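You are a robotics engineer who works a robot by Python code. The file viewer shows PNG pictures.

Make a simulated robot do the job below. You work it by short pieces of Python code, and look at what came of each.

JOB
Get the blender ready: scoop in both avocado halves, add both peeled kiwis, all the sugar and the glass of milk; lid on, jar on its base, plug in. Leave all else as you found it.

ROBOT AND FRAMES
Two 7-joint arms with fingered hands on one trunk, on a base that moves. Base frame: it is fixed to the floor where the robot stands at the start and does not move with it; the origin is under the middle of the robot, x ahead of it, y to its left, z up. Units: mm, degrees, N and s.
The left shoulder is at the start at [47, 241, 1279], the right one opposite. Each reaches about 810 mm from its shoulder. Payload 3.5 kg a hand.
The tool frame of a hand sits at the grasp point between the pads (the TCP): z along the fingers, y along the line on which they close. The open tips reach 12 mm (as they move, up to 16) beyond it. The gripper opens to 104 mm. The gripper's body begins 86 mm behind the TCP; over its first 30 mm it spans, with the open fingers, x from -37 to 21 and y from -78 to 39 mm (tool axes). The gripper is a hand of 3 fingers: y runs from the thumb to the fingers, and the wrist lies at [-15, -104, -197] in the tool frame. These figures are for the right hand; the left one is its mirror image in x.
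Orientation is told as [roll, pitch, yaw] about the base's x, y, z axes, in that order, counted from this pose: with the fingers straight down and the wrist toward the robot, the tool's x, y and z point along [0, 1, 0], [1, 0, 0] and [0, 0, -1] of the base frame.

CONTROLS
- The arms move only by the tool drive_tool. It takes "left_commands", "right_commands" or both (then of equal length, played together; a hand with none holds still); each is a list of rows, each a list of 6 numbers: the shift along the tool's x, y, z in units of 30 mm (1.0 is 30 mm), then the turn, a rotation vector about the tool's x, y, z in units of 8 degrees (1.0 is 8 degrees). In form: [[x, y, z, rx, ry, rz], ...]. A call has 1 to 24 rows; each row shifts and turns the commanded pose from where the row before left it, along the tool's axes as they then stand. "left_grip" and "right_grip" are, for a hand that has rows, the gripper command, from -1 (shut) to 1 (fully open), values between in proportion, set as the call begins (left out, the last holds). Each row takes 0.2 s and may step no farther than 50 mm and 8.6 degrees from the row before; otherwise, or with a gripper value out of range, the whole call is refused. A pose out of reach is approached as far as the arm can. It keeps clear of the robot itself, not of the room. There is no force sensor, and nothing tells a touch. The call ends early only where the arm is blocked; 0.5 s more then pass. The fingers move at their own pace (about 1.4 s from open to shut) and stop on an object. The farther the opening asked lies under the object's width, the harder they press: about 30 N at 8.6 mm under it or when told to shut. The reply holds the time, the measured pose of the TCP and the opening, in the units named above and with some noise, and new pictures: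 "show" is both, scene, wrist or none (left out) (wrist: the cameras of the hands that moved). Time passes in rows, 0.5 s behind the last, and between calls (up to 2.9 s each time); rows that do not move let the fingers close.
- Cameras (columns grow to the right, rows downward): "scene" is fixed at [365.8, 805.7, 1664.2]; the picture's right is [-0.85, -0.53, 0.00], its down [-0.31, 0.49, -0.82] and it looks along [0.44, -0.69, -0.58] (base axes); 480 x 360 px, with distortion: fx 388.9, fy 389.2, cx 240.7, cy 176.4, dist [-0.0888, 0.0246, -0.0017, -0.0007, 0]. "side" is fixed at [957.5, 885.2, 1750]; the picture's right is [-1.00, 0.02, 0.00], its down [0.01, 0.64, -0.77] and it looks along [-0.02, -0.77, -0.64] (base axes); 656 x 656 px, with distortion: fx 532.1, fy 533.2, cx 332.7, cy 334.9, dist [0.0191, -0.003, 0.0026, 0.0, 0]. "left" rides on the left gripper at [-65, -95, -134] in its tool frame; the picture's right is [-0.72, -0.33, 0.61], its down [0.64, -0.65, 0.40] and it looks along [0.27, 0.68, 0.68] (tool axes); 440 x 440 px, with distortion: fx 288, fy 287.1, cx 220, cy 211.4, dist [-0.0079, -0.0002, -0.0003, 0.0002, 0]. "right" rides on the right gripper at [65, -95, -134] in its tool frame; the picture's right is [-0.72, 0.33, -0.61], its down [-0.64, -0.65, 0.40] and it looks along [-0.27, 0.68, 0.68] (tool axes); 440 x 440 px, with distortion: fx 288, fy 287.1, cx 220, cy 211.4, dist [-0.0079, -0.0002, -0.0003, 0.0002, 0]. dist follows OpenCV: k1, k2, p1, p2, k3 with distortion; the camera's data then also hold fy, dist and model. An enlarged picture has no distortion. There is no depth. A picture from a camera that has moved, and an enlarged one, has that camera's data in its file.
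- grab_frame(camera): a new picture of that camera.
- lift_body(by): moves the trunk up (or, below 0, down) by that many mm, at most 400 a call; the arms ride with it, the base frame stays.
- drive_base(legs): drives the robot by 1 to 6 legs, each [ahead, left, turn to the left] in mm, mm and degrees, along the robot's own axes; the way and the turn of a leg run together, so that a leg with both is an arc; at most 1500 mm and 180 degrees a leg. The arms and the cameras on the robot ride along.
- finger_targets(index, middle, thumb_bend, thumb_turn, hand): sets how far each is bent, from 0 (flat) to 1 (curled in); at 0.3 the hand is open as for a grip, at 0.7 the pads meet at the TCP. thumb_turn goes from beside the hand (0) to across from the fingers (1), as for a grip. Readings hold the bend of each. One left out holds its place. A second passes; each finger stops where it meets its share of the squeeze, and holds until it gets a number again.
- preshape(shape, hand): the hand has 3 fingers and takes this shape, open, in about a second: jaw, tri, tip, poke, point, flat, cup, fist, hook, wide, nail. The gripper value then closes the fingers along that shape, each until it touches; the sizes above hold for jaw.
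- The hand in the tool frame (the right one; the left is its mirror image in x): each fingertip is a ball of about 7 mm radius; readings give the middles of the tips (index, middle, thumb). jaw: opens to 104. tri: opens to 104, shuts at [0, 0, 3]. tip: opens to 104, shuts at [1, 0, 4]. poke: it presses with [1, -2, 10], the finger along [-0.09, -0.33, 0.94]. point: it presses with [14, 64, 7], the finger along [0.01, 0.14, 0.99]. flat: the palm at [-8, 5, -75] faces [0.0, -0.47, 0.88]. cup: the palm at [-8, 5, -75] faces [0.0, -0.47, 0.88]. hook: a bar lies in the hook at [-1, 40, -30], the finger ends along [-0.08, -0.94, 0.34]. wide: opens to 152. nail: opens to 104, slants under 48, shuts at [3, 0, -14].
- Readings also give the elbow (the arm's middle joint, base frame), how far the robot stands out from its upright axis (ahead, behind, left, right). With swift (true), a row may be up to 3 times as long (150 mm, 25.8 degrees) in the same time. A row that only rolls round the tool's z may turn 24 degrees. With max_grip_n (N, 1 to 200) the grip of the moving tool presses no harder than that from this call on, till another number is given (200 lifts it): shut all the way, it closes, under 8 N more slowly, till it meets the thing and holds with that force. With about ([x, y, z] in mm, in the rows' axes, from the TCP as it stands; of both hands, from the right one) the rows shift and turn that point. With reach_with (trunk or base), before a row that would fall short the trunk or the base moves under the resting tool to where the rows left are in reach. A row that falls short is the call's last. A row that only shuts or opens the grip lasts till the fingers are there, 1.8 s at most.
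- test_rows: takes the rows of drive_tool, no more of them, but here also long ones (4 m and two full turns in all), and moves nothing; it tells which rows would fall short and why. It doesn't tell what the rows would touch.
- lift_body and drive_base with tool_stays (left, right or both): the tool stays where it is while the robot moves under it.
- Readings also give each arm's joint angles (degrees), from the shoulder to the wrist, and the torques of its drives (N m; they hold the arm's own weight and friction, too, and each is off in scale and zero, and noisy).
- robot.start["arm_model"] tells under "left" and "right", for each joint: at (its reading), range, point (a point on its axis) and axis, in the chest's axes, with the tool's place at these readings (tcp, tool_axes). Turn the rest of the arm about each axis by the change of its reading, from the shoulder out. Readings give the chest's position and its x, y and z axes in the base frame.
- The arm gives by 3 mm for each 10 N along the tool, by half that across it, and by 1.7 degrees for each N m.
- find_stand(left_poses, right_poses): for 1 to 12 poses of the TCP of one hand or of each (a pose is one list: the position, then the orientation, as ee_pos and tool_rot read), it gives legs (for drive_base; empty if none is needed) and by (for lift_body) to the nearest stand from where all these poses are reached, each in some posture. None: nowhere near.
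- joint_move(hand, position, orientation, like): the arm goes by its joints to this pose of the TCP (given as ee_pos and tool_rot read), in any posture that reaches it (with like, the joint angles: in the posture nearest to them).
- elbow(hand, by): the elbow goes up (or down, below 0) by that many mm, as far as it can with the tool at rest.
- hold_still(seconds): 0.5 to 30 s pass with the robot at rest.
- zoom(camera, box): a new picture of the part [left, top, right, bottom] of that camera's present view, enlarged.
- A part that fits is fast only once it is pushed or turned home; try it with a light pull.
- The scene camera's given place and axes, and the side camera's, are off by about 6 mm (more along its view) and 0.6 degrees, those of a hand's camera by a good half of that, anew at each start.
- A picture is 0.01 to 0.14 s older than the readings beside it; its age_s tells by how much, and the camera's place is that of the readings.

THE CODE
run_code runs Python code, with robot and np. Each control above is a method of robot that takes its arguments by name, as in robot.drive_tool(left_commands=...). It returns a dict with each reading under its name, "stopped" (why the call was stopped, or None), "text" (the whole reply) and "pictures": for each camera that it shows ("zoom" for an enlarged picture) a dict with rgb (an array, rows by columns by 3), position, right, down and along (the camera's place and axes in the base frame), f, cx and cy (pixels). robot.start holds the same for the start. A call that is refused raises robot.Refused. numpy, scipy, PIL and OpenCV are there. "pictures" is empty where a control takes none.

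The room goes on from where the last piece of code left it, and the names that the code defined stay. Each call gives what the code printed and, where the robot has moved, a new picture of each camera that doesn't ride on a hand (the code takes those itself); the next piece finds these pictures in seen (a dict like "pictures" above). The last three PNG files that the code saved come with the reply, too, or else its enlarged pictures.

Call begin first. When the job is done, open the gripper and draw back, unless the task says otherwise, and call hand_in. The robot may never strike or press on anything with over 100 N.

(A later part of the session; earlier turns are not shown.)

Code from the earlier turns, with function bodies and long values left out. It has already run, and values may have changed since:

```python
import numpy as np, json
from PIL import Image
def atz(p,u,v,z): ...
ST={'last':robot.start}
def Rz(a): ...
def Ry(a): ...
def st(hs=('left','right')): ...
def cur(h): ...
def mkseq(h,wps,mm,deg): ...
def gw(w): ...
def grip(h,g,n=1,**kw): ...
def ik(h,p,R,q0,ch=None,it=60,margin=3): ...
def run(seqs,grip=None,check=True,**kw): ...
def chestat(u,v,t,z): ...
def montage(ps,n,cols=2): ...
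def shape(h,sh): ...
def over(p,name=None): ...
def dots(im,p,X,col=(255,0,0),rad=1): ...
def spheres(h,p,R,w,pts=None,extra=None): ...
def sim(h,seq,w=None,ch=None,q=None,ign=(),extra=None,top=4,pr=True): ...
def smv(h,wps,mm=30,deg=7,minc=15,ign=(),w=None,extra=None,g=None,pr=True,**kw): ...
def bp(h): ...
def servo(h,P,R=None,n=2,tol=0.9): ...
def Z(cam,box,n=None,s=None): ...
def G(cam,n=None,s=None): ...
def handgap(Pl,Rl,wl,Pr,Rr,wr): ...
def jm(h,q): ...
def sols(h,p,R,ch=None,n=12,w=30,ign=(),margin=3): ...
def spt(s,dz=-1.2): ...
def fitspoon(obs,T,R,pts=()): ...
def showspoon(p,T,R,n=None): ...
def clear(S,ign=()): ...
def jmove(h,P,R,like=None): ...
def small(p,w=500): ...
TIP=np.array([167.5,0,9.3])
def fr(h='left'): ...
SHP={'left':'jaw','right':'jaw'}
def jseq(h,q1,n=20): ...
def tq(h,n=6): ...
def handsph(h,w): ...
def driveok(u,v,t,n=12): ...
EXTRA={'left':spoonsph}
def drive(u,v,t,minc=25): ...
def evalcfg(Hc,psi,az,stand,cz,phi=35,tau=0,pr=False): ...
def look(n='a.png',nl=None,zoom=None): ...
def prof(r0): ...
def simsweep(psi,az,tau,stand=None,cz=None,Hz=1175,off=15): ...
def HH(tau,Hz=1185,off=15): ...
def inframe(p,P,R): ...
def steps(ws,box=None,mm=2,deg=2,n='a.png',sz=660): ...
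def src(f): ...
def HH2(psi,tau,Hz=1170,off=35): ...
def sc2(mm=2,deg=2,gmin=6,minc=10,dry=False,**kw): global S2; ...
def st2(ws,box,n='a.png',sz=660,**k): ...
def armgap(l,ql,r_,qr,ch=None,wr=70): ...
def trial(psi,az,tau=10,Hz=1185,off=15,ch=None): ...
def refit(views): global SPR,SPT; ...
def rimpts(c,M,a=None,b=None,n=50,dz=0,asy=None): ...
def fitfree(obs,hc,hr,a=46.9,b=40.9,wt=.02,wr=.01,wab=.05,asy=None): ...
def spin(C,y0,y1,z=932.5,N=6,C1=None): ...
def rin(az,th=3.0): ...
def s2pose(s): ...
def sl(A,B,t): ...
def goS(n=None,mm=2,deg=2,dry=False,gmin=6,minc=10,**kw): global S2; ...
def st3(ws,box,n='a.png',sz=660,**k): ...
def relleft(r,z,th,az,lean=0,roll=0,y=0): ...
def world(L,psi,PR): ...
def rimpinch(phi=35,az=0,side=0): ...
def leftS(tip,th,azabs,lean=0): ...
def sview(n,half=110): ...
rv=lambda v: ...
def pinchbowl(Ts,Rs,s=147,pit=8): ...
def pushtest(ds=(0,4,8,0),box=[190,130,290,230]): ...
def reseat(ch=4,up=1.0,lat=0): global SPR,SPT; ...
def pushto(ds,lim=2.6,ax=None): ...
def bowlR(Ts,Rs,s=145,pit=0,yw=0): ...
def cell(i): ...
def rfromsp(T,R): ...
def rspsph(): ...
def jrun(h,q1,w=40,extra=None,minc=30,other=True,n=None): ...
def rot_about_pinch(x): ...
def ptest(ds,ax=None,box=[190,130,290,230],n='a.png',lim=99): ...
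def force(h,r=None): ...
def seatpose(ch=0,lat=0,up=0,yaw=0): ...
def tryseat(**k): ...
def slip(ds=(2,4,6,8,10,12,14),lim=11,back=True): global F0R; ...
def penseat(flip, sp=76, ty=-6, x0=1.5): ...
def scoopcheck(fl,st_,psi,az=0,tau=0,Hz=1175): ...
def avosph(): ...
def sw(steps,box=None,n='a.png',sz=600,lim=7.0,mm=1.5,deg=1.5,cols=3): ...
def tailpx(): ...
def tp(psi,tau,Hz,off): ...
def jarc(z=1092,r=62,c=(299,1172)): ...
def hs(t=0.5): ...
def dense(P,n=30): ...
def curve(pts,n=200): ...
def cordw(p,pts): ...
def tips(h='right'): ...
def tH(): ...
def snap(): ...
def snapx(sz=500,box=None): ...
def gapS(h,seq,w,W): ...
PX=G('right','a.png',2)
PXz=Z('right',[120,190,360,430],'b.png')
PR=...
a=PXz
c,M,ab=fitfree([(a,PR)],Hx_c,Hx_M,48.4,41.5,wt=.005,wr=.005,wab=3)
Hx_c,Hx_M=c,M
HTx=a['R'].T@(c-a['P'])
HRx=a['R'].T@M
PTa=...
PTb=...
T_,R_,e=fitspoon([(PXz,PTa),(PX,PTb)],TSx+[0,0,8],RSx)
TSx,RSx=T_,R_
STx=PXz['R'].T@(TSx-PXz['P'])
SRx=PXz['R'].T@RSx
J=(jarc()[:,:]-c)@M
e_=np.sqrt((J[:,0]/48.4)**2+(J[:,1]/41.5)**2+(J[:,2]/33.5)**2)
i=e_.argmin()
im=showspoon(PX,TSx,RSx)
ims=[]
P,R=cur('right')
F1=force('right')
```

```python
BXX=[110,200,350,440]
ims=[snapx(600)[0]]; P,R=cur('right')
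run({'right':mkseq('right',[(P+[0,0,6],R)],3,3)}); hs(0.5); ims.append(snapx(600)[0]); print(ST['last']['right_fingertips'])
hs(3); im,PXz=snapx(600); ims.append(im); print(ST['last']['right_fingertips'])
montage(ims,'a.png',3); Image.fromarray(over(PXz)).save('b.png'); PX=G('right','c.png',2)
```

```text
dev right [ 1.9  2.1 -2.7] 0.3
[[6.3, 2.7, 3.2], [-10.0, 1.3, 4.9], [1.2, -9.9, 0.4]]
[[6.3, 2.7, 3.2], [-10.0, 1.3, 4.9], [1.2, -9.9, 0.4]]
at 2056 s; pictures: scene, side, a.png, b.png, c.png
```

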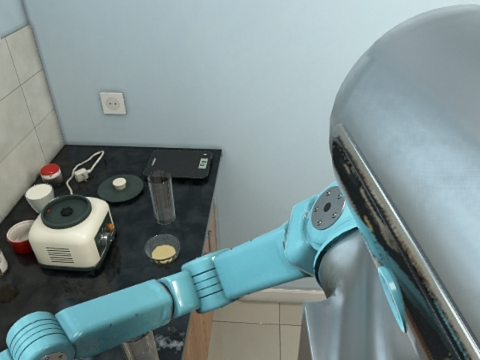

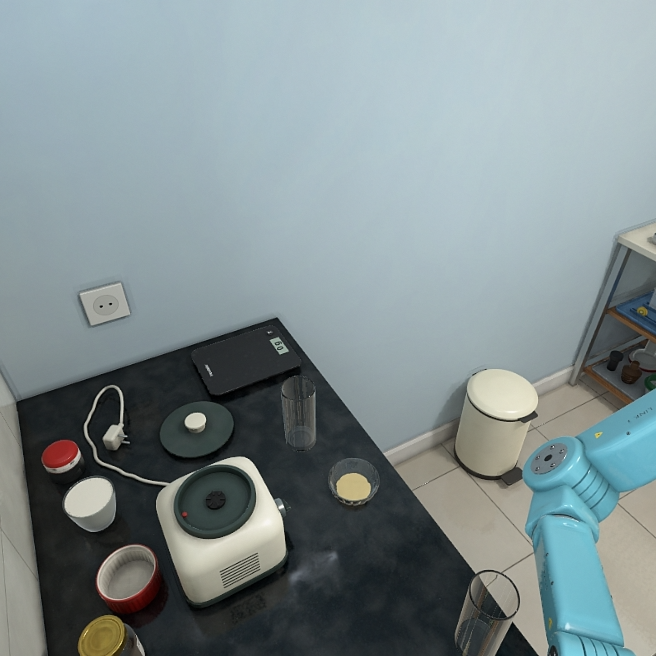

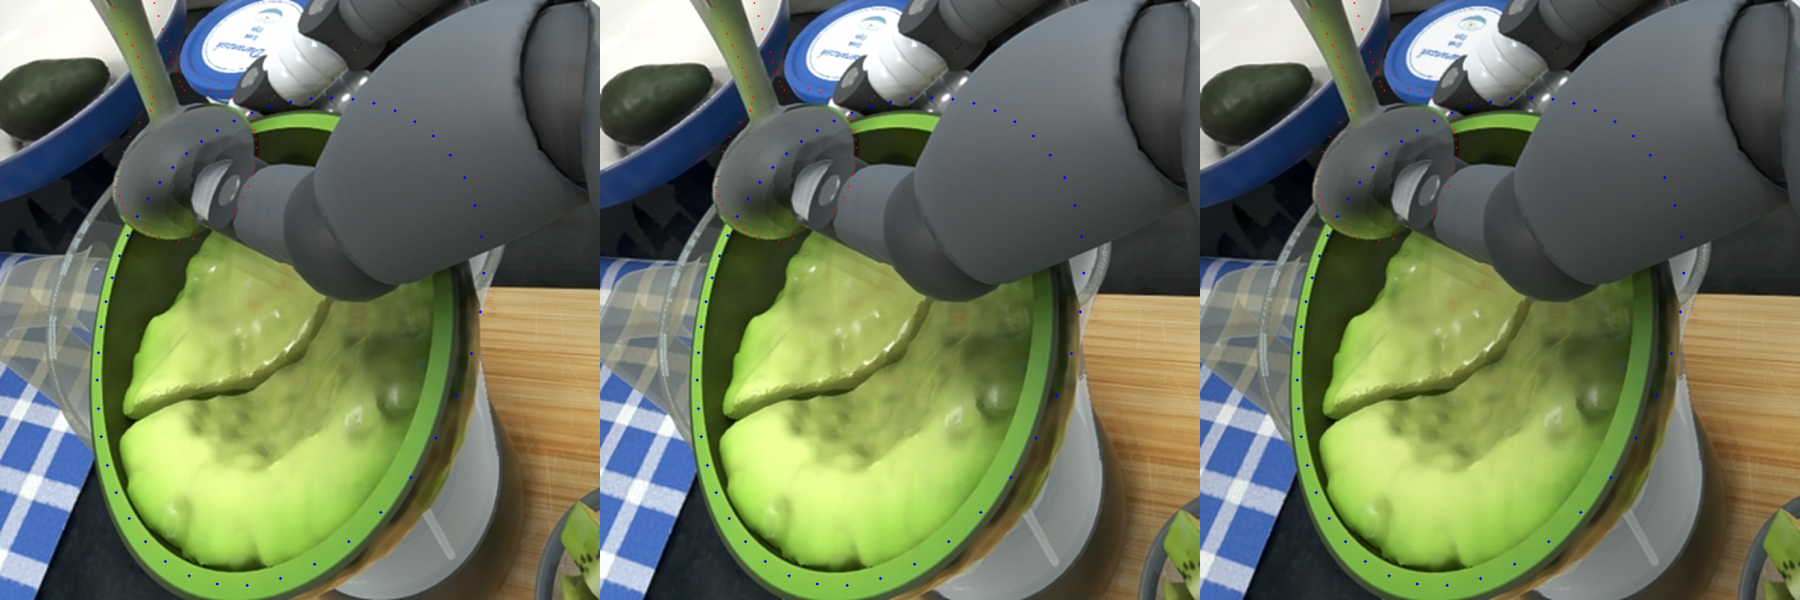

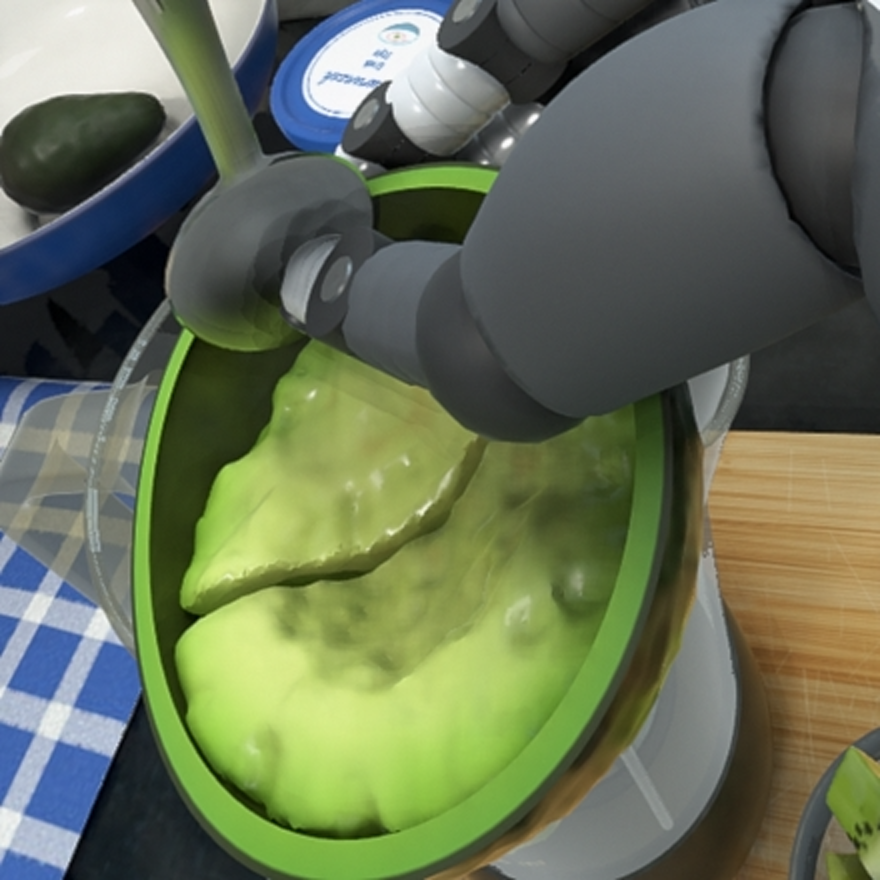

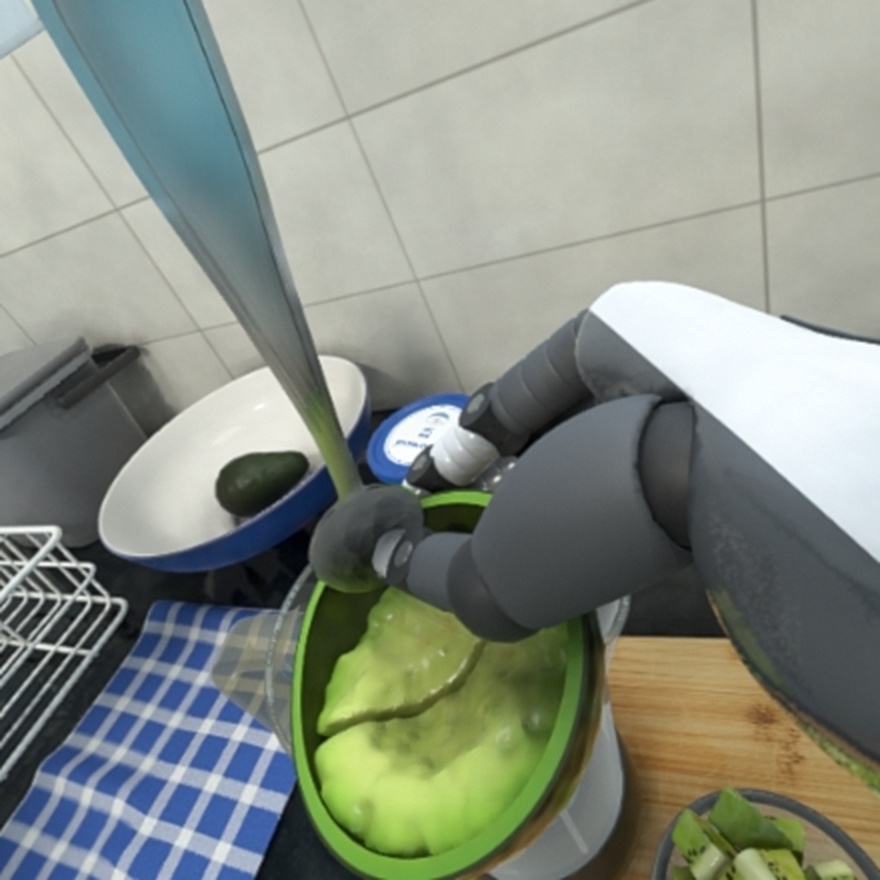

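```python
PR=np.array([(132,560),(137,480),(155,400),(183,332),(135,650),(150,740),(185,812),(235,865),(440,858),(510,800),(580,715),(635,620),(665,520),(672,430),(372,178),(410,166),(450,164),(495,169)],float)
a=PXz; c,M,ab=fitfree([(a,PR)],a['P']+a['R']@HTx,a['R']@HRx,48.4,41.5,wt=.005,wr=.005,wab=3); Hx_c,Hx_M=c,M
HTx=a['R'].T@(c-a['P']); HRx=a['R'].T@M; print(M.round(2))
print('tips in H',[(HRx.T@(np.array(t)-HTx)).round(1) for t in ST['last']['right_fingertips']])
PTa=np.array([(280,156),(320,154),(352,168),(371,200),(373,225),(292,341),(250,352),(210,342),(180,318),(166,280),(175,237),(200,200),(207,150),(180,95),(150,30),(252,125),(232,65),(212,10)],float)
PTb=np.array([(50,5),(90,85),(145,170),(210,265),(270,355),(310,430),(203,5),(228,85),(254,165),(283,255),(312,335)],float)
T_,R_,e=fitspoon([(PXz,PTa),(PX,PTb)],a['P']+a['R']@STx,a['R']@SRx); TSx,RSx=T_,R_; print(e,T_,R_.round(2).tolist())
STx=PXz['R'].T@(TSx-PXz['P']); SRx=PXz['R'].T@RSx
print('tip in H',M.T@(TSx+RSx@TIP-c),'axes in H',(M.T@RSx).round(2).T)
def bothsph(): return np.r_[[np.r_[HTx+HRx@[x,0,-8],r] for x,r in ((0,30),(18,25),(-18,25))],[np.r_[STx+SRx@spt(s),10] for s in range(0,150,15)]]
def rpose(C,hd,Mt=np.eye(3)): R=Rz(hd)@Mt@HRx.T; return np.array(C,float)-R@HTx,R
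def lpinch(T,Rs,s=35,az=0,dep=0):
    R=np.array([Rs[:,0],-Rs[:,2],Rs[:,1]]).T@Ry(az); return T+Rs@spt(s)+R[:,2]*dep,R
P0,R0_=cur('right')
for b in (None,(-262,1050,0),(-268,950,0)):
  ch=None if b is None else chestat(*b,1360)
  for C,hd in (((274,788),60),((274,788),35),((285,800),20),((300,800),45)):
    P,R=rpose([*C,934.5],hd); q,e,ea,pts=ik('right',P,R,ST['last']['right_joint angles'],ch); cl=clear(spheres('right',P,R,5,pts))
    T,Rs=P+R@STx,R@SRx; PL,RL=lpinch(T,Rs); ql,el,eal,ptl=ik('left',PL,RL,ST['last']['left_joint angles'],ch); cll=clear(spheres('left',PL,RL,40,ptl))
    print(b,C,hd,'R',round(e),round(jm('right',q)),sorted((round(v[0]),k) for k,v in cl.items())[:2],R[:,2].round(2),'L',round(el),round(jm('left',ql)),sorted((round(v[0]),k) for k,v in cll.items())[:2],RL[:,2].round(2),handgap(PL,RL,40,P,R,5)[0])
```

```text
c [ 258.4 1144.6 1138.6] head 49.2 n [-0.2  0.3  0.9] ab 48.4 41.5 dx [ 2.1  4.7 -1.3 -1.6 -0.8 -1.5] rms 0.3
[[ 0.7 -0.8 -0.1]
 [ 0.8  0.6  0.3]
 [-0.1 -0.3  0.9]]
tips in H [array([ 40.2, -21. ,  -3.3]), array([ 36.5, -18.3, -19.1]), array([ 29.6, -12.3,  -5.4])]
0.3778406328355418 [ 269.5 1130.8 1280.7] [[0.15, 0.69, -0.71], [0.26, -0.72, -0.65], [-0.95, -0.09, -0.29]]
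tip in H [ 40.   -1.8 -16.7] axes in H [[ 0.4  0.3 -0.8]
 [-0.1 -0.9 -0.4]
 [-0.9  0.2 -0.3]]
None (274, 788) 60 R 103 3 [(2, 'counter'), (4, 'base')] [-0.1  1.  -0.2] L 192 3 [(-26, 'glassA'), (91, 'kbowl')] [ 0.8 -0.5 -0.4] 76.2
None (274, 788) 35 R 31 8 [(2, 'counter'), (4, 'sugar')] [ 0.3  0.9 -0.2] L 165 3 [(-46, 'glassA'), (81, 'kbowl')] [ 0.5 -0.8 -0.4] 76.2
None (285, 800) 20 R 0 27 [(2, 'counter'), (46, 'sugar')] [ 0.5  0.8 -0.2] L 144 3 [(-1, 'glassA'), (72, 'kbowl')] [ 0.2 -0.9 -0.4] 76.2
None (300, 800) 45 R 77 3 [(2, 'counter'), (23, 'sugar')] [ 0.1  1.  -0.2] L 171 3 [(-46, 'glassA'), (70, 'kbowl')] [ 0.6 -0.7 -0.4] 76.2
(-262, 1050, 0) (274, 788) 60 R 56 3 [(2, 'counter'), (4, 'base')] [-0.1  1.  -0.2] L 99 3 [(-26, 'glassA'), (109, 'counter')] [ 0.8 -0.5 -0.4] 76.2
(-262, 1050, 0) (274, 788) 35 R 0 33 [(2, 'counter'), (4, 'sugar')] [ 0.3  0.9 -0.2] L 76 3 [(-46, 'glassA'), (86, 'board0')] [ 0.5 -0.8 -0.4] 76.2
(-262, 1050, 0) (285, 800) 20 R 0 52 [(2, 'counter'), (46, 'sugar')] [ 0.5  0.8 -0.2] L 49 3 [(-1, 'glassA'), (91, 'shell1')] [ 0.2 -0.9 -0.4] 76.2
(-262, 1050, 0) (300, 800) 45 R 34 3 [(2, 'counter'), (23, 'sugar')] [ 0.1  1.  -0.2] L 91 3 [(-46, 'glassA'), (87, 'board0')] [ 0.6 -0.7 -0.4] 76.2
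(-268, 950, 0) (274, 788) 60 R 38 26 [(2, 'counter'), (4, 'base')] [-0.1  1.  -0.2] L 40 3 [(-41, 'glassA'), (109, 'counter')] [ 0.8 -0.5 -0.4] 76.2
(-268, 950, 0) (274, 788) 35 R 0 46 [(2, 'counter'), (4, 'sugar')] [ 0.3  0.9 -0.2] L 0 3 [(-46, 'glassA'), (109, 'counter')] [ 0.5 -0.8 -0.4] 76.2
(-268, 950, 0) (285, 800) 20 R 0 45 [(2, 'counter'), (46, 'sugar')] [ 0.5  0.8 -0.2] L 0 7 [(-1, 'glassA'), (91, 'shell1')] [ 0.2 -0.9 -0.4] 76.2
(-268, 950, 0) (300, 800) 45 R 15 5 [(2, 'counter'), (23, 'sugar')] [ 0.1  1.  -0.2] L 10 3 [(-46, 'glassA'), (109, 'counter')] [ 0.6 -0.7 -0.4] 76.2
at 2056 s; pictures: none, as the robot has not moved
```

```python
M0=Rz(-49.2)@Hx_M
res=[]
for b in (None,(-250,1300,0),(-243,1420,0)):
  ch=None if b is None else chestat(*b,1360)
  for C in ((200,1400),(250,1420),(200,1460),(180,1350)):
   for hd in (0,15,30,49):
    P,R=rpose([*C,937],hd,M0); q,e,ea,pts=ik('right',P,R,ST['last']['right_joint angles'],ch); cl=clear(spheres('right',P,R,5,pts)); cr=min((round(v[0]),k) for k,v in cl.items() if k!='counter')
    if e>1: continue
    for az in (0,-20,20):
        T,Rs=P+R@STx,R@SRx; PL,RL=lpinch(T,Rs,35,az); ql,el,eal,ptl=ik('left',PL,RL,ST['last']['left_joint angles'],ch); cll=min((round(v[0]),k) for k,v in clear(spheres('left',PL,RL,40,ptl)).items())
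        if el<1: res.append((min(jm('right',q),jm('left',ql),cr[0],cll[0]),b,C,hd,az,round(jm('right',q)),cr,round(cl['counter'][0]),round(jm('left',ql)),cll,round(handgap(PL,RL,40,P,R,5)[0]),RL[:,2].round(1).tolist()))
for bb in (None,(-250,1300,0),(-243,1420,0)):
    for r in sorted([x for x in res if x[1]==bb],key=lambda x:-x[0])[:6]: print(r[1:])
pT=G('right',s=2); print([atz(pT,*uv,904).round() for uv in ((155,603),(280,612),(290,790),(0,840))])
```

```text
(None, (180, 1350), 49, 0, 9, (6, 'jhandle'), 12, 15, (87, 'counter'), 76, [0.7, -0.7, -0.1])
(None, (180, 1350), 49, -20, 9, (6, 'jhandle'), 12, 48, (35, 'counter'), 66, [0.6, -0.8, 0.2])
(None, (180, 1350), 49, 20, 9, (6, 'jhandle'), 12, 3, (112, 'jhandle'), 64, [0.7, -0.6, -0.4])
(None, (180, 1350), 15, 20, 3, (27, 'board4'), 12, 39, (59, 'rack0'), 64, [0.3, -0.9, -0.4])
(None, (180, 1350), 30, 0, 3, (21, 'jhandle'), 12, 41, (73, 'rack0'), 76, [0.4, -0.9, -0.1])
(None, (180, 1350), 30, 20, 3, (21, 'jhandle'), 12, 3, (101, 'jhandle'), 64, [0.5, -0.8, -0.4])
((-250, 1300, 0), (200, 1400), 49, -20, 26, (30, 'jhandle'), 12, 34, (24, 'counter'), 66, [0.6, -0.8, 0.2])
((-250, 1300, 0), (180, 1350), 30, -20, 19, (21, 'jhandle'), 12, 32, (15, 'counter'), 66, [0.3, -0.9, 0.2])
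((-250, 1300, 0), (200, 1460), 49, -20, 15, (79, 'board4'), 12, 43, (22, 'rack0'), 66, [0.6, -0.8, 0.2])
((-250, 1300, 0), (180, 1350), 30, 0, 19, (21, 'jhandle'), 12, 12, (53, 'rack0'), 76, [0.4, -0.9, -0.1])
((-250, 1300, 0), (200, 1460), 49, 0, 15, (79, 'board4'), 12, 11, (28, 'rack0'), 76, [0.7, -0.7, -0.1])
((-250, 1300, 0), (250, 1420), 49, 0, 21, (22, 'jhandle'), 12, 10, (23, 'rack0'), 76, [0.7, -0.7, -0.1])
((-243, 1420, 0), (200, 1400), 49, -20, 47, (30, 'jhandle'), 12, 24, (24, 'counter'), 66, [0.6, -0.8, 0.2])
((-243, 1420, 0), (200, 1460), 49, -20, 37, (79, 'board4'), 12, 28, (17, 'rack0'), 66, [0.6, -0.8, 0.2])
((-243, 1420, 0), (180, 1350), 30, -20, 39, (21, 'jhandle'), 12, 34, (15, 'counter'), 66, [0.3, -0.9, 0.2])
((-243, 1420, 0), (180, 1350), 49, -20, 57, (6, 'jhandle'), 12, 21, (35, 'counter'), 66, [0.6, -0.8, 0.2])
((-243, 1420, 0), (180, 1350), 15, 20, 23, (27, 'board4'), 12, 5, (59, 'rack0'), 64, [0.3, -0.9, -0.4])
((-243, 1420, 0), (200, 1400), 30, 0, 31, (31, 'jhandle'), 12, 6, (5, 'rack0'), 76, [0.4, -0.9, -0.1])
[array([ 430., 1579.,  904.]), array([ 419., 1419.,  904.]), array([ 289., 1341.,  904.]), array([ 230., 1573.,  904.])]
at 2056 s; pictures: none, as the robot has not moved
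```

```python
for b in ((-243,1420,0,1360),(-243,1420,0,1300),(-238,1500,0,1360),(-238,1500,0,1300)):
  ch=chestat(*b)
  for C,hd in (((210,1425),49),((210,1425),35),((230,1430),60)):
    P,R=rpose([*C,937],hd,M0); q,e,ea,pts=ik('right',P,R,ST['last']['right_joint angles'],ch); cl=clear(spheres('right',P,R,5,pts)); cr=min((round(v[0]),k) for k,v in cl.items() if k!='counter')
    T,Rs=P+R@STx,R@SRx; out=[]
    for az in (-10,5):
        PL,RL=lpinch(T,Rs,30,az); s=sols('left',PL,RL,ch,n=6,w=40); out.append([(x[0],x[1],x[2].round().astype(int).tolist()) for x in s[:1]])
    print(b,C,hd,round(e),round(jm('right',q)),cr,out)
```

```text
(-243, 1420, 0, 1360) (210, 1425) 49 0 43 (49, 'jhandle') [[(37, 16, [42, 20, -100, 86, 108, 78, 19])], [(38, 37, [42, 23, -97, 98, 123, 77, -3])]]
(-243, 1420, 0, 1360) (210, 1425) 35 0 31 (48, 'jhandle') [[(42, -15, [47, 25, -105, 86, 102, 68, 32])], [(45, 10, [49, 29, -102, 99, 119, 64, 7])]]
(-243, 1420, 0, 1360) (230, 1430) 60 0 39 (23, 'jhandle') [[(31, 22, [39, 15, -95, 80, 111, 84, 14])], [(30, 39, [40, 17, -92, 92, 125, 85, -6])]]
(-243, 1420, 0, 1300) (210, 1425) 49 0 44 (49, 'jhandle') [[(36, 2, [46, 25, -99, 101, 113, 79, 8])], [(33, 18, [47, 26, -95, 111, 128, 81, -13])]]
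(-243, 1420, 0, 1300) (210, 1425) 35 0 34 (48, 'jhandle') [[(43, -23, [53, 31, -103, 101, 108, 67, 21])], [(31, 3, [54, 33, -100, 113, 127, 66, -4])]]
(-243, 1420, 0, 1300) (230, 1430) 60 0 49 (23, 'jhandle') [[(29, 4, [44, 19, -94, 96, 115, 86, 3])], [(26, 16, [45, 19, -90, 106, 128, 89, -16])]]
(-238, 1500, 0, 1360) (210, 1425) 49 0 58 (49, 'jhandle') [[(29, 12, [40, 6, -98, 75, 109, 78, 16])], [(32, 30, [40, 9, -95, 88, 123, 78, -7])]]
(-238, 1500, 0, 1360) (210, 1425) 35 0 44 (48, 'jhandle') [[(35, -20, [45, 12, -103, 78, 105, 68, 26])], [(39, 6, [46, 16, -99, 91, 122, 65, 0])]]
(-238, 1500, 0, 1360) (230, 1430) 60 0 47 (23, 'jhandle') [[(23, 21, [37, 0, -94, 67, 110, 84, 13])], [(25, 36, [38, 2, -91, 79, 123, 85, -8])]]
(-238, 1500, 0, 1300) (210, 1425) 49 0 48 (49, 'jhandle') [[(34, -2, [44, 11, -97, 91, 113, 80, 4])], [(32, 10, [45, 11, -93, 101, 128, 83, -17])]]
(-238, 1500, 0, 1300) (210, 1425) 35 0 41 (48, 'jhandle') [[(40, -27, [50, 17, -101, 94, 111, 68, 14])], [(34, -6, [51, 19, -97, 105, 130, 69, -10])]]
(-238, 1500, 0, 1300) (230, 1430) 60 0 59 (23, 'jhandle') [[(28, 1, [42, 5, -93, 84, 114, 86, 0])], [(25, 10, [43, 4, -89, 93, 127, 90, -19])]]
at 2056 s; pictures: none, as the robot has not moved
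```

```python
CH=((210,1425),49); Pland,Rland=rpose([*CH[0],937],CH[1],M0); PLp,RLp=lpinch(Pland+Rland@STx,Rland@SRx,30,5); print(Pland,PLp)
EXTRA['right']=bothsph
P,R=cur('right'); run({'right':mkseq('right',[(P+[0,0,45],R)],6,3)}); i1=snapx()[0]
P,R=cur('left'); smv('left',[(P+[-40,130,20],R)],20,5,w=0)
shape('left','jaw'); SHP['left']='jaw'; grip('left',gw(50),2,max_grip_n=25); print(SHP)
qt,e,ea,pts=ik('left',np.array([230,1400,1320.]),RLp,[42,23,-97,98,123,77,-3]); print(qt,e,ST['last']['left_joint angles'])
sq=jseq('left',qt,25); sim('left',sq,w=50); print([x[0].round().tolist() for x in sq[::4]])
```

```text
[ 249.  1436.2  931. ] [ 223.8 1417.4 1049.7]
left ikerr 0.0 q [  37.    57.1  -28.9   91.9  -46.4   19.5 -128.4] elb [-104.7 1644.2 1231.3] [('rack0', (174, 3, 45)), ('rack1', (181, 2, 44)), ('rackb0', (189, 6, 44)), ('rack2', (189, 3, 42))]
{'left': 'jaw', 'right': 'jaw'}
[ 81.5  81.2 -91.5 138.3 161.   48.7  -8.6] 0.13714806609710067 [37.7, 58.7, -30.7, 93.0, -43.7, 17.9, -129.7]
left ikerr 0.3 q [ 20.5  -8.9  23.6 138.3  31.4 -71.2  43.2] elb [-105.4 1362.7 1084.3] [('rack0', (161, 18, 49)), ('rackb0', (193, 17, 49)), ('rack1', (195, 0, 43)), ('counter', (201, 23, 49))]
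[[319.0, 1428.0, 1332.0], [284.0, 1390.0, 1384.0], [261.0, 1373.0, 1415.0], [248.0, 1368.0, 1424.0], [243.0, 1372.0, 1413.0], [241.0, 1384.0, 1380.0], [230.0, 1400.0, 1320.0]]
at 2062 s; pictures: scene, side, 3619_zoom.png
```

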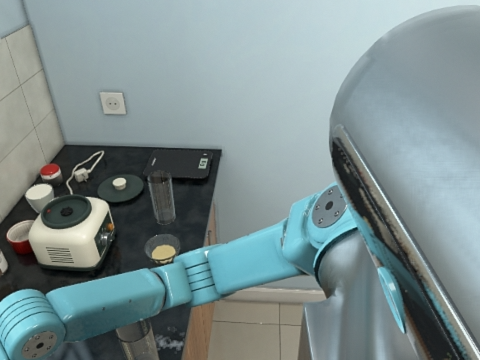

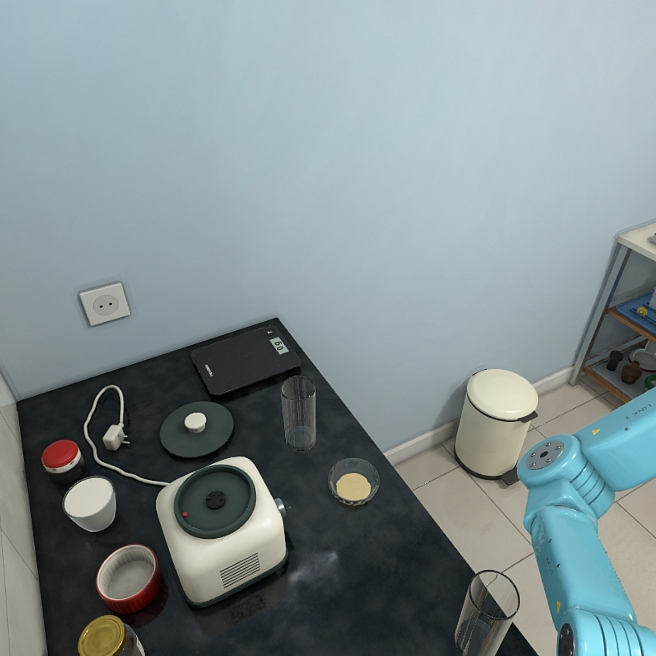

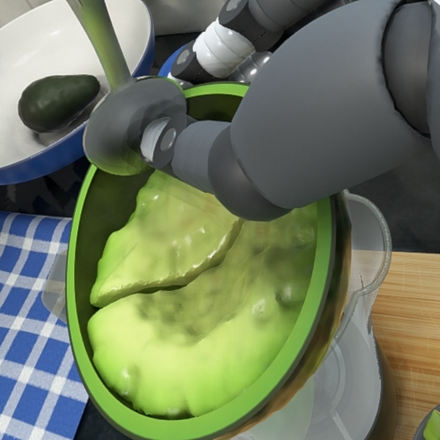

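```python
print(driveok(-243,1420,0.4)); drive(-243,1420,0.4); st(); i1=snapx()[0]
smv('right',[(Pland+[10,0,120],Rland),(Pland+[0,0,25],Rland)],12,3,w=5,extra=bothsph(),minc=12); i2=snapx()[0]; fr('right')
montage([i1,i2,small(over(G('right',s=2)))],'a.png',3)
```

```text
(55, 'jar')
drive clearance (55, 'jar')
t 2064.5 base [-246.3 1416.8    0.1] chest [-228.9 1420.1 1359.8] trunk [-454.0, 300.0]
left [ 345.9 1706.1 1313.4] rpy [-111.7   20.9   13. ] w 49.0 jaw q [  37.7   58.7  -30.8   93.   -43.7   17.9 -129.6] elb [ -93.4 1911.5 1233.4]
right [ 311.8 1419.5 1178.5] rpy [62.7  0.  -6.1] w 1.2 jaw q [ 41.5  23.2 -38.6 100.5  42.8 -47.   74.5] elb [  -6.2 1076.5 1155.5]
right ikerr 0.3 q [ 22.8  20.5 -49.3  82.5  34.7 -13.9  66.8] elb [ -87.2 1094.9 1094.4] [('counter', (23, 19, 41)), ('jhandle', (43, 10, 34)), ('jar', (77, 8, 36)), ('board4', (79, 19, 36))]
1.2 [[6.3, 2.7, 3.2], [-10.0, 1.3, 4.9], [1.2, -9.9, 0.4]] [0.71, 0.71, 0.66, 1.0]
at 2069 s; pictures: scene, side, a.png
```

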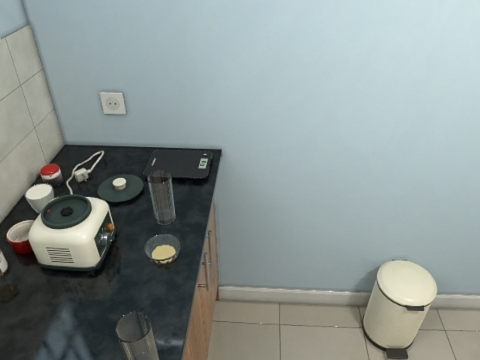

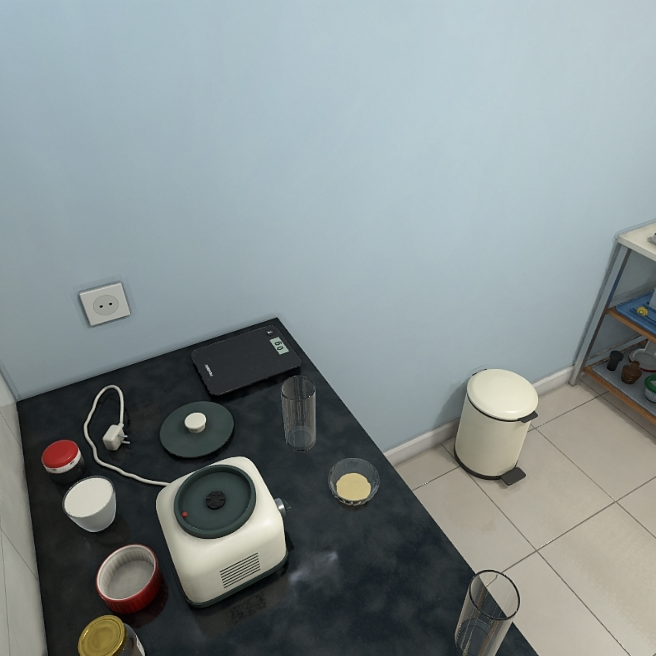

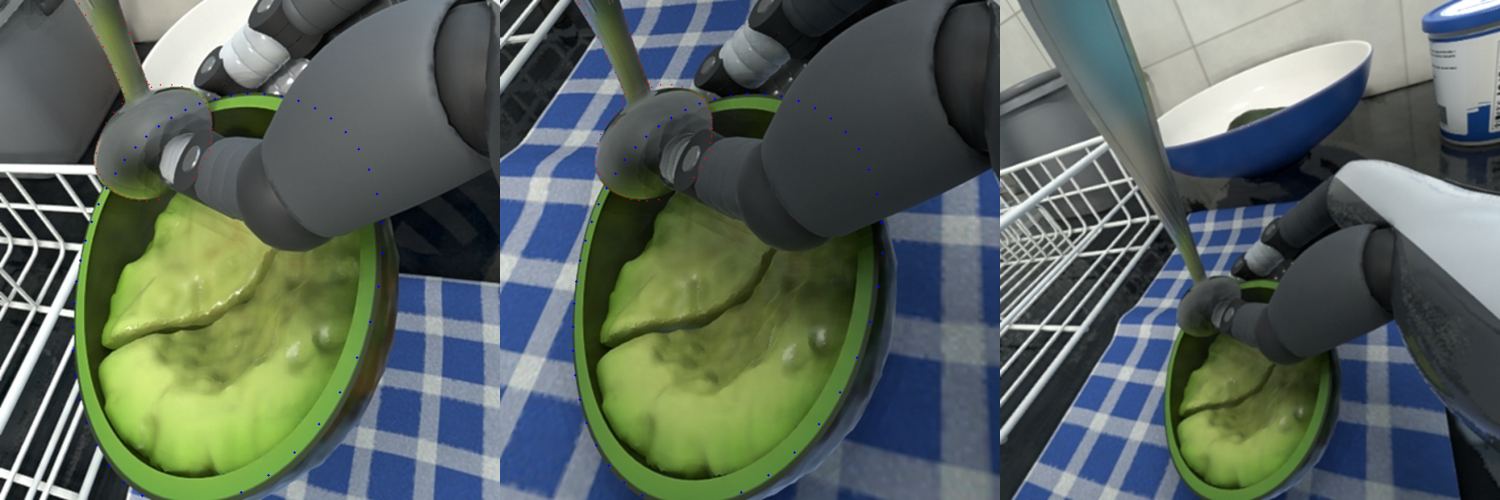

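```python
run({'right':mkseq('right',[(Pland+[0,0,8],Rland)],5,3)}); servo('right',Pland+[0,0,4],n=1); i1=snapx()[0]
a=G('right'); T,Rs=a['P']+a['R']@STx,a['R']@SRx; PLp,RLp=lpinch(T,Rs,30,5)
pre=PLp-RLp[:,2]*70+[0,0,110]
qf,e,ea,pts=ik('left',PLp,RLp,[42,23,-97,98,123,77,-3]); qt,e,ea,pts=ik('left',pre,RLp,qf); print(qf,qt,e,jm('left',qt))
sq=jseq('left',qt,30); e,b,q=sim('left',sq,w=50); print([x[0].round().tolist() for x in sq[::4]])
SPW=np.array([np.r_[T+Rs@spt(s),10] for s in range(0,168,8)]); print(gapS('left',sq,50,SPW),min(handgap(*x,50,*cur('right'),5)[0] for x in sq)); Image.fromarray(i1).save('a.png')
```

```text
at [ 250.  1436.7  935.5] err [1.  0.5 0.4]
[ 42.7  23.  -96.7  98.6 123.3  76.8  -3.5] [ 47.3  37.2 -93.3 132.4 131.1  85.4 -21.5] 0.0272244428921877 11.58408478011333
left ikerr 0.1 q [ -7.3  11.7 -36.5 132.4 130.8  38.3 -64.4] elb [-236.3 1704.7 1060.5] [('rack0', (87, 20, 43)), ('rackb0', (90, 18, 44)), ('rack1', (104, 18, 38)), ('rackb1', (109, 16, 43))]
[[333.0, 1682.0, 1311.0], [284.0, 1602.0, 1315.0], [238.0, 1551.0, 1332.0], [206.0, 1526.0, 1348.0], [194.0, 1516.0, 1351.0], [197.0, 1508.0, 1329.0], [201.0, 1493.0, 1277.0], [185.0, 1471.0, 1198.0]]
93.537837376584 108.7
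at 2071 s; pictures: scene, side, a.png
```

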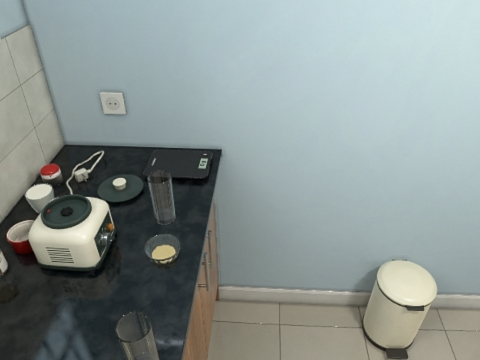

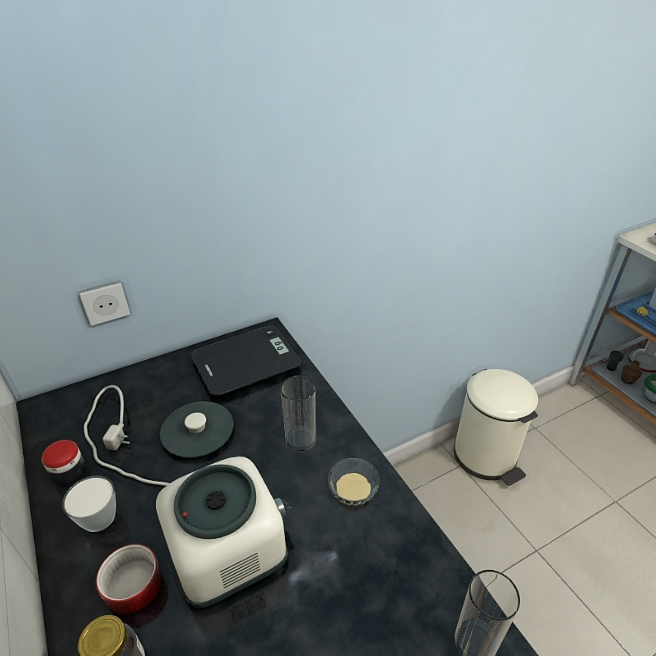

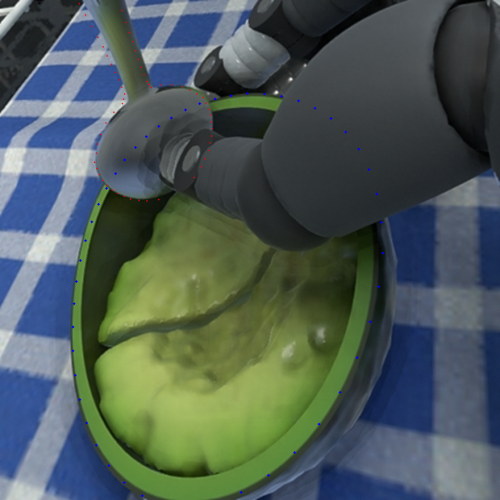

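```python
pre2=pre+[15,20,40]; qt,e,ea,pts=ik('left',pre2,RLp,qt); print(qt,e)
jmove('left',pre2,RLp,qt)
sq=mkseq('left',[(PLp-RLp[:,2]*60+[0,0,30],RLp),(PLp-RLp[:,2]*45,RLp)],10,4); print(gapS('left',sq,50,SPW),min(handgap(*x,50,*cur('right'),5)[0] for x in sq))
smv('left',[(PLp-RLp[:,2]*60+[0,0,30],RLp),(PLp-RLp[:,2]*45,RLp)],12,4,w=50,minc=12); servo('left',PLp-RLp[:,2]*45,n=1); st(['left'])
pl=G('left',s=2); showspoon(pl,T,Rs,'a.png'); pr=G('right',s=2); showspoon(pr,T,Rs,'b.png');
```

```text
[ 52.1  41.8 -89.  137.6 139.   83.9 -23.7] 0.05419393614792505
t 2074.9 base [-246.3 1417.1    0.1] chest [-228.9 1419.8 1360.2] trunk [-454.0, 300.0]
left [ 190.5 1486.9 1216.3] rpy [-79.8 -17.   42.2] w 49.0 jaw q [ 48.5  41.9 -85.6 137.7 138.1  82.  -25.6] elb [ -33.3 1840.9 1193. ]
32.80358129125847 52.1
left ikerr 0.3 q [ 37.5  30.3 -94.2 107.8 118.8  76.9  -6.3] elb [ -53.2 1788.5 1134.2] [('rack0', (47, 13, 36)), ('rack1', (52, 13, 33)), ('rack2', (61, 13, 10)), ('rackb0', (78, 13, 45))]
at [ 194.2 1449.6 1061.5] err [ 1.   0.7 -0.3]
t 2078.5 base [-246.3 1417.1    0.1] chest [-228.8 1419.7 1359.5] trunk [-454.0, 300.0]
left [ 193.5 1449.8 1061. ] rpy [-79.9 -17.1  42.1] w 49.0 jaw q [ 37.4  30.4 -93.9 107.7 118.5  76.6  -6.2] elb [ -53.6 1791.1 1132.8]
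at 2079 s; pictures: scene, side, a.png, b.png
```

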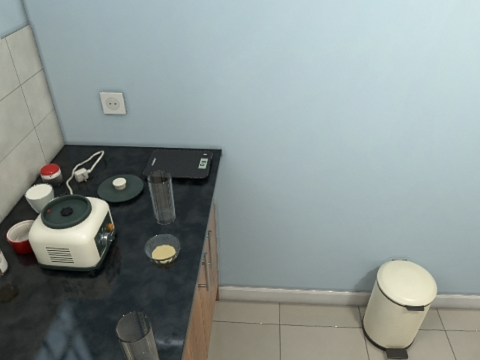

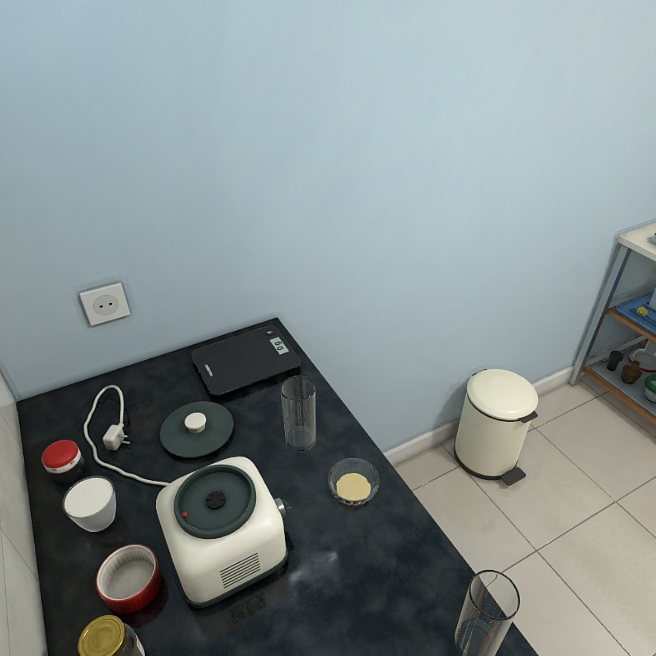

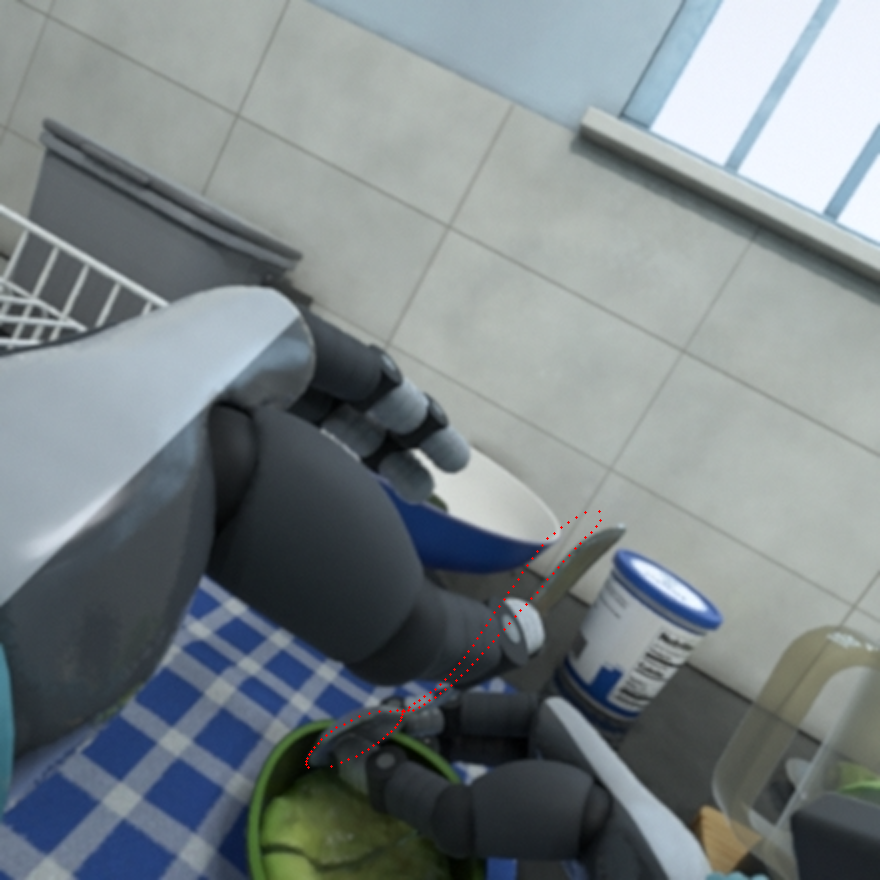

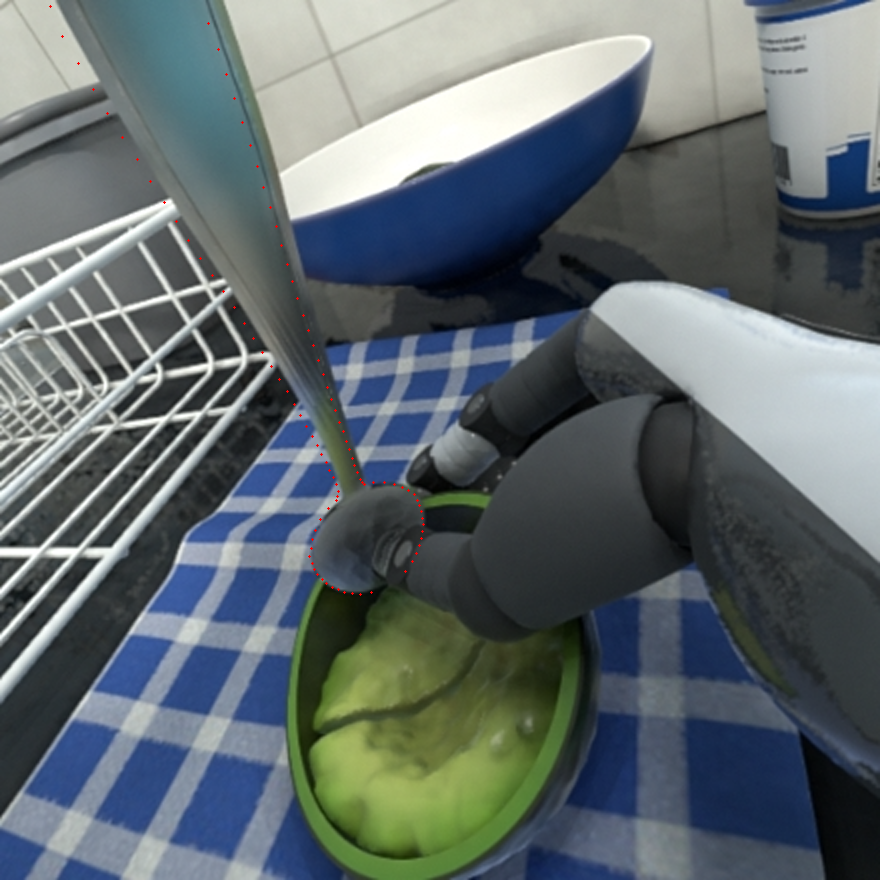

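```python
zl=Z('left',[150,240,330,400],'a.png')
```

```text
at 2079 s; pictures: a.png
```

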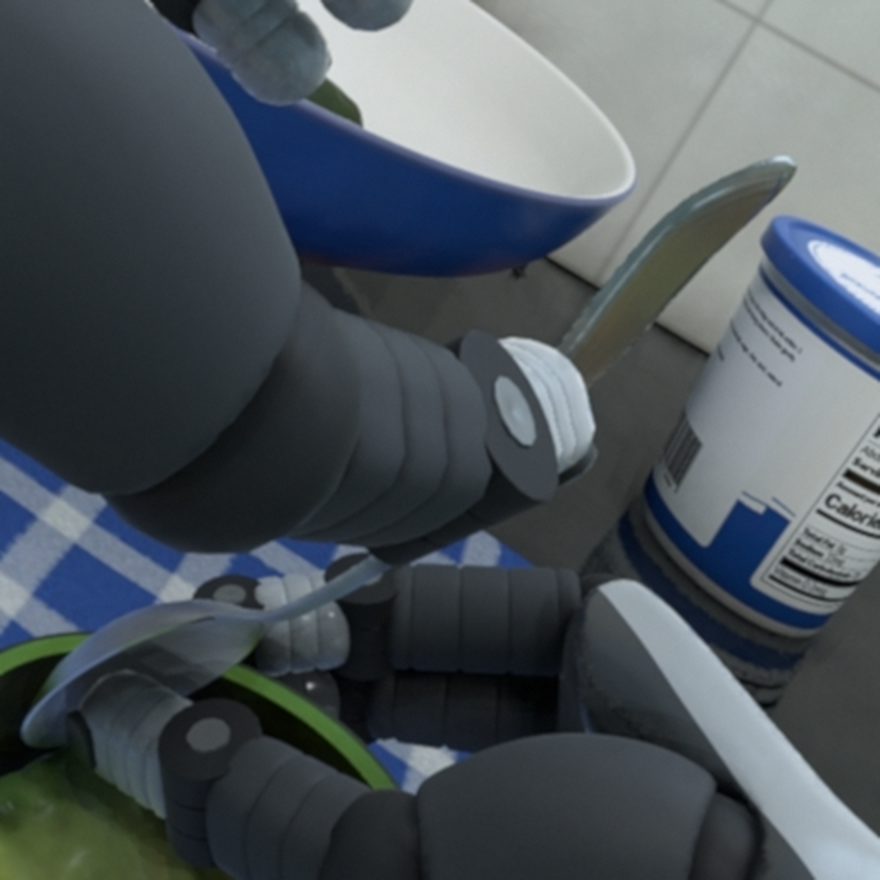

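```python
PTa=np.array([(570,335),(610,277),(670,212),(730,175),(770,202),(720,254),(660,320),(600,378),(340,580),(300,600),(230,668),(205,688),(25,725),(60,685),(120,645)],float)
PTb=np.array([(61,5),(100,85),(153,170),(217,265),(275,355),(312,425),(220,5),(242,85),(267,165),(293,255),(321,340),(385,484),(410,488),(425,515),(370,590),(335,586),(313,560),(315,530)],float)
T,Rs,e=fitspoon([(zl,PTa),(pr,PTb)],T,Rs,pts=[(zl,0,790,164)]); print(e,T,Rs.round(2).tolist())
print([spt(s).round(1) for s in (0,10,20,30,40,50,60,70,80,100)])
s0=34; tg=Rs@(spt(s0+8)-spt(s0-8)); tg/=np.linalg.norm(tg); ny=Rs[:,1]; RLp=np.array([tg,-np.cross(tg,ny),ny]).T
PLp=T+Rs@spt(s0)-RLp@[2.5,0,3.5]
print(gapS('left',[(PLp,RLp)],50,np.array([np.r_[T+Rs@spt(s),8] for s in range(0,168,8)])),handgap(PLp,RLp,50,*cur('right'),5))
OFL=cur('left')[0]-bp('left')[0]
smv('left',[(PLp-RLp[:,2]*30+OFL,RLp),(PLp+OFL,RLp)],6,3,w=50,minc=10); servo('left',PLp,n=1); grip('left',gw(24),3)
zl=Z('left',[170,190,310,330]); showspoon(zl,T,Rs,'a.png'); pr=G('right',s=2); showspoon(pr,T,Rs,'b.png'); fr('left')
```

```text
0.5380160154888081 [ 214.5 1403.4 1083.8] [[0.2, 0.68, -0.71], [0.31, -0.73, -0.62], [-0.93, -0.1, -0.35]]
[array([ 0. ,  0. , -0.2]), array([10. ,  0. , -0.1]), array([20. ,  0. ,  0.7]), array([30. ,  0. ,  2.6]), array([40. ,  0. ,  5.2]), array([50. ,  0. ,  7.5]), array([60. ,  0. ,  9.9]), array([70. ,  0. , 12.2]), array([80.,  0., 14.]), array([100. ,   0. ,  14.3])]
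15.311686795528018 (34.5, (np.int64(29), np.int64(39)))
left ikerr 0.1 q [ 37.3  23.3 -90.9 100.2 122.5  72.9   3. ] elb [ -44.7 1754.  1122.8] [('rack0', (46, 8, 43)), ('rack1', (51, 0, 33)), ('rack2', (59, 0, 10)), ('rackb0', (72, 8, 45))]
at [ 214.8 1413.9 1054.8] err [-1.3  0.3  1.2]
21.9 [[-6.3, 18.3, 3.3], [10.1, 19.2, 3.0], [0.5, -19.3, 3.5]] [0.61, 0.61, 0.62, 1.0]
at 2083 s; pictures: scene, side, a.png, b.png
```

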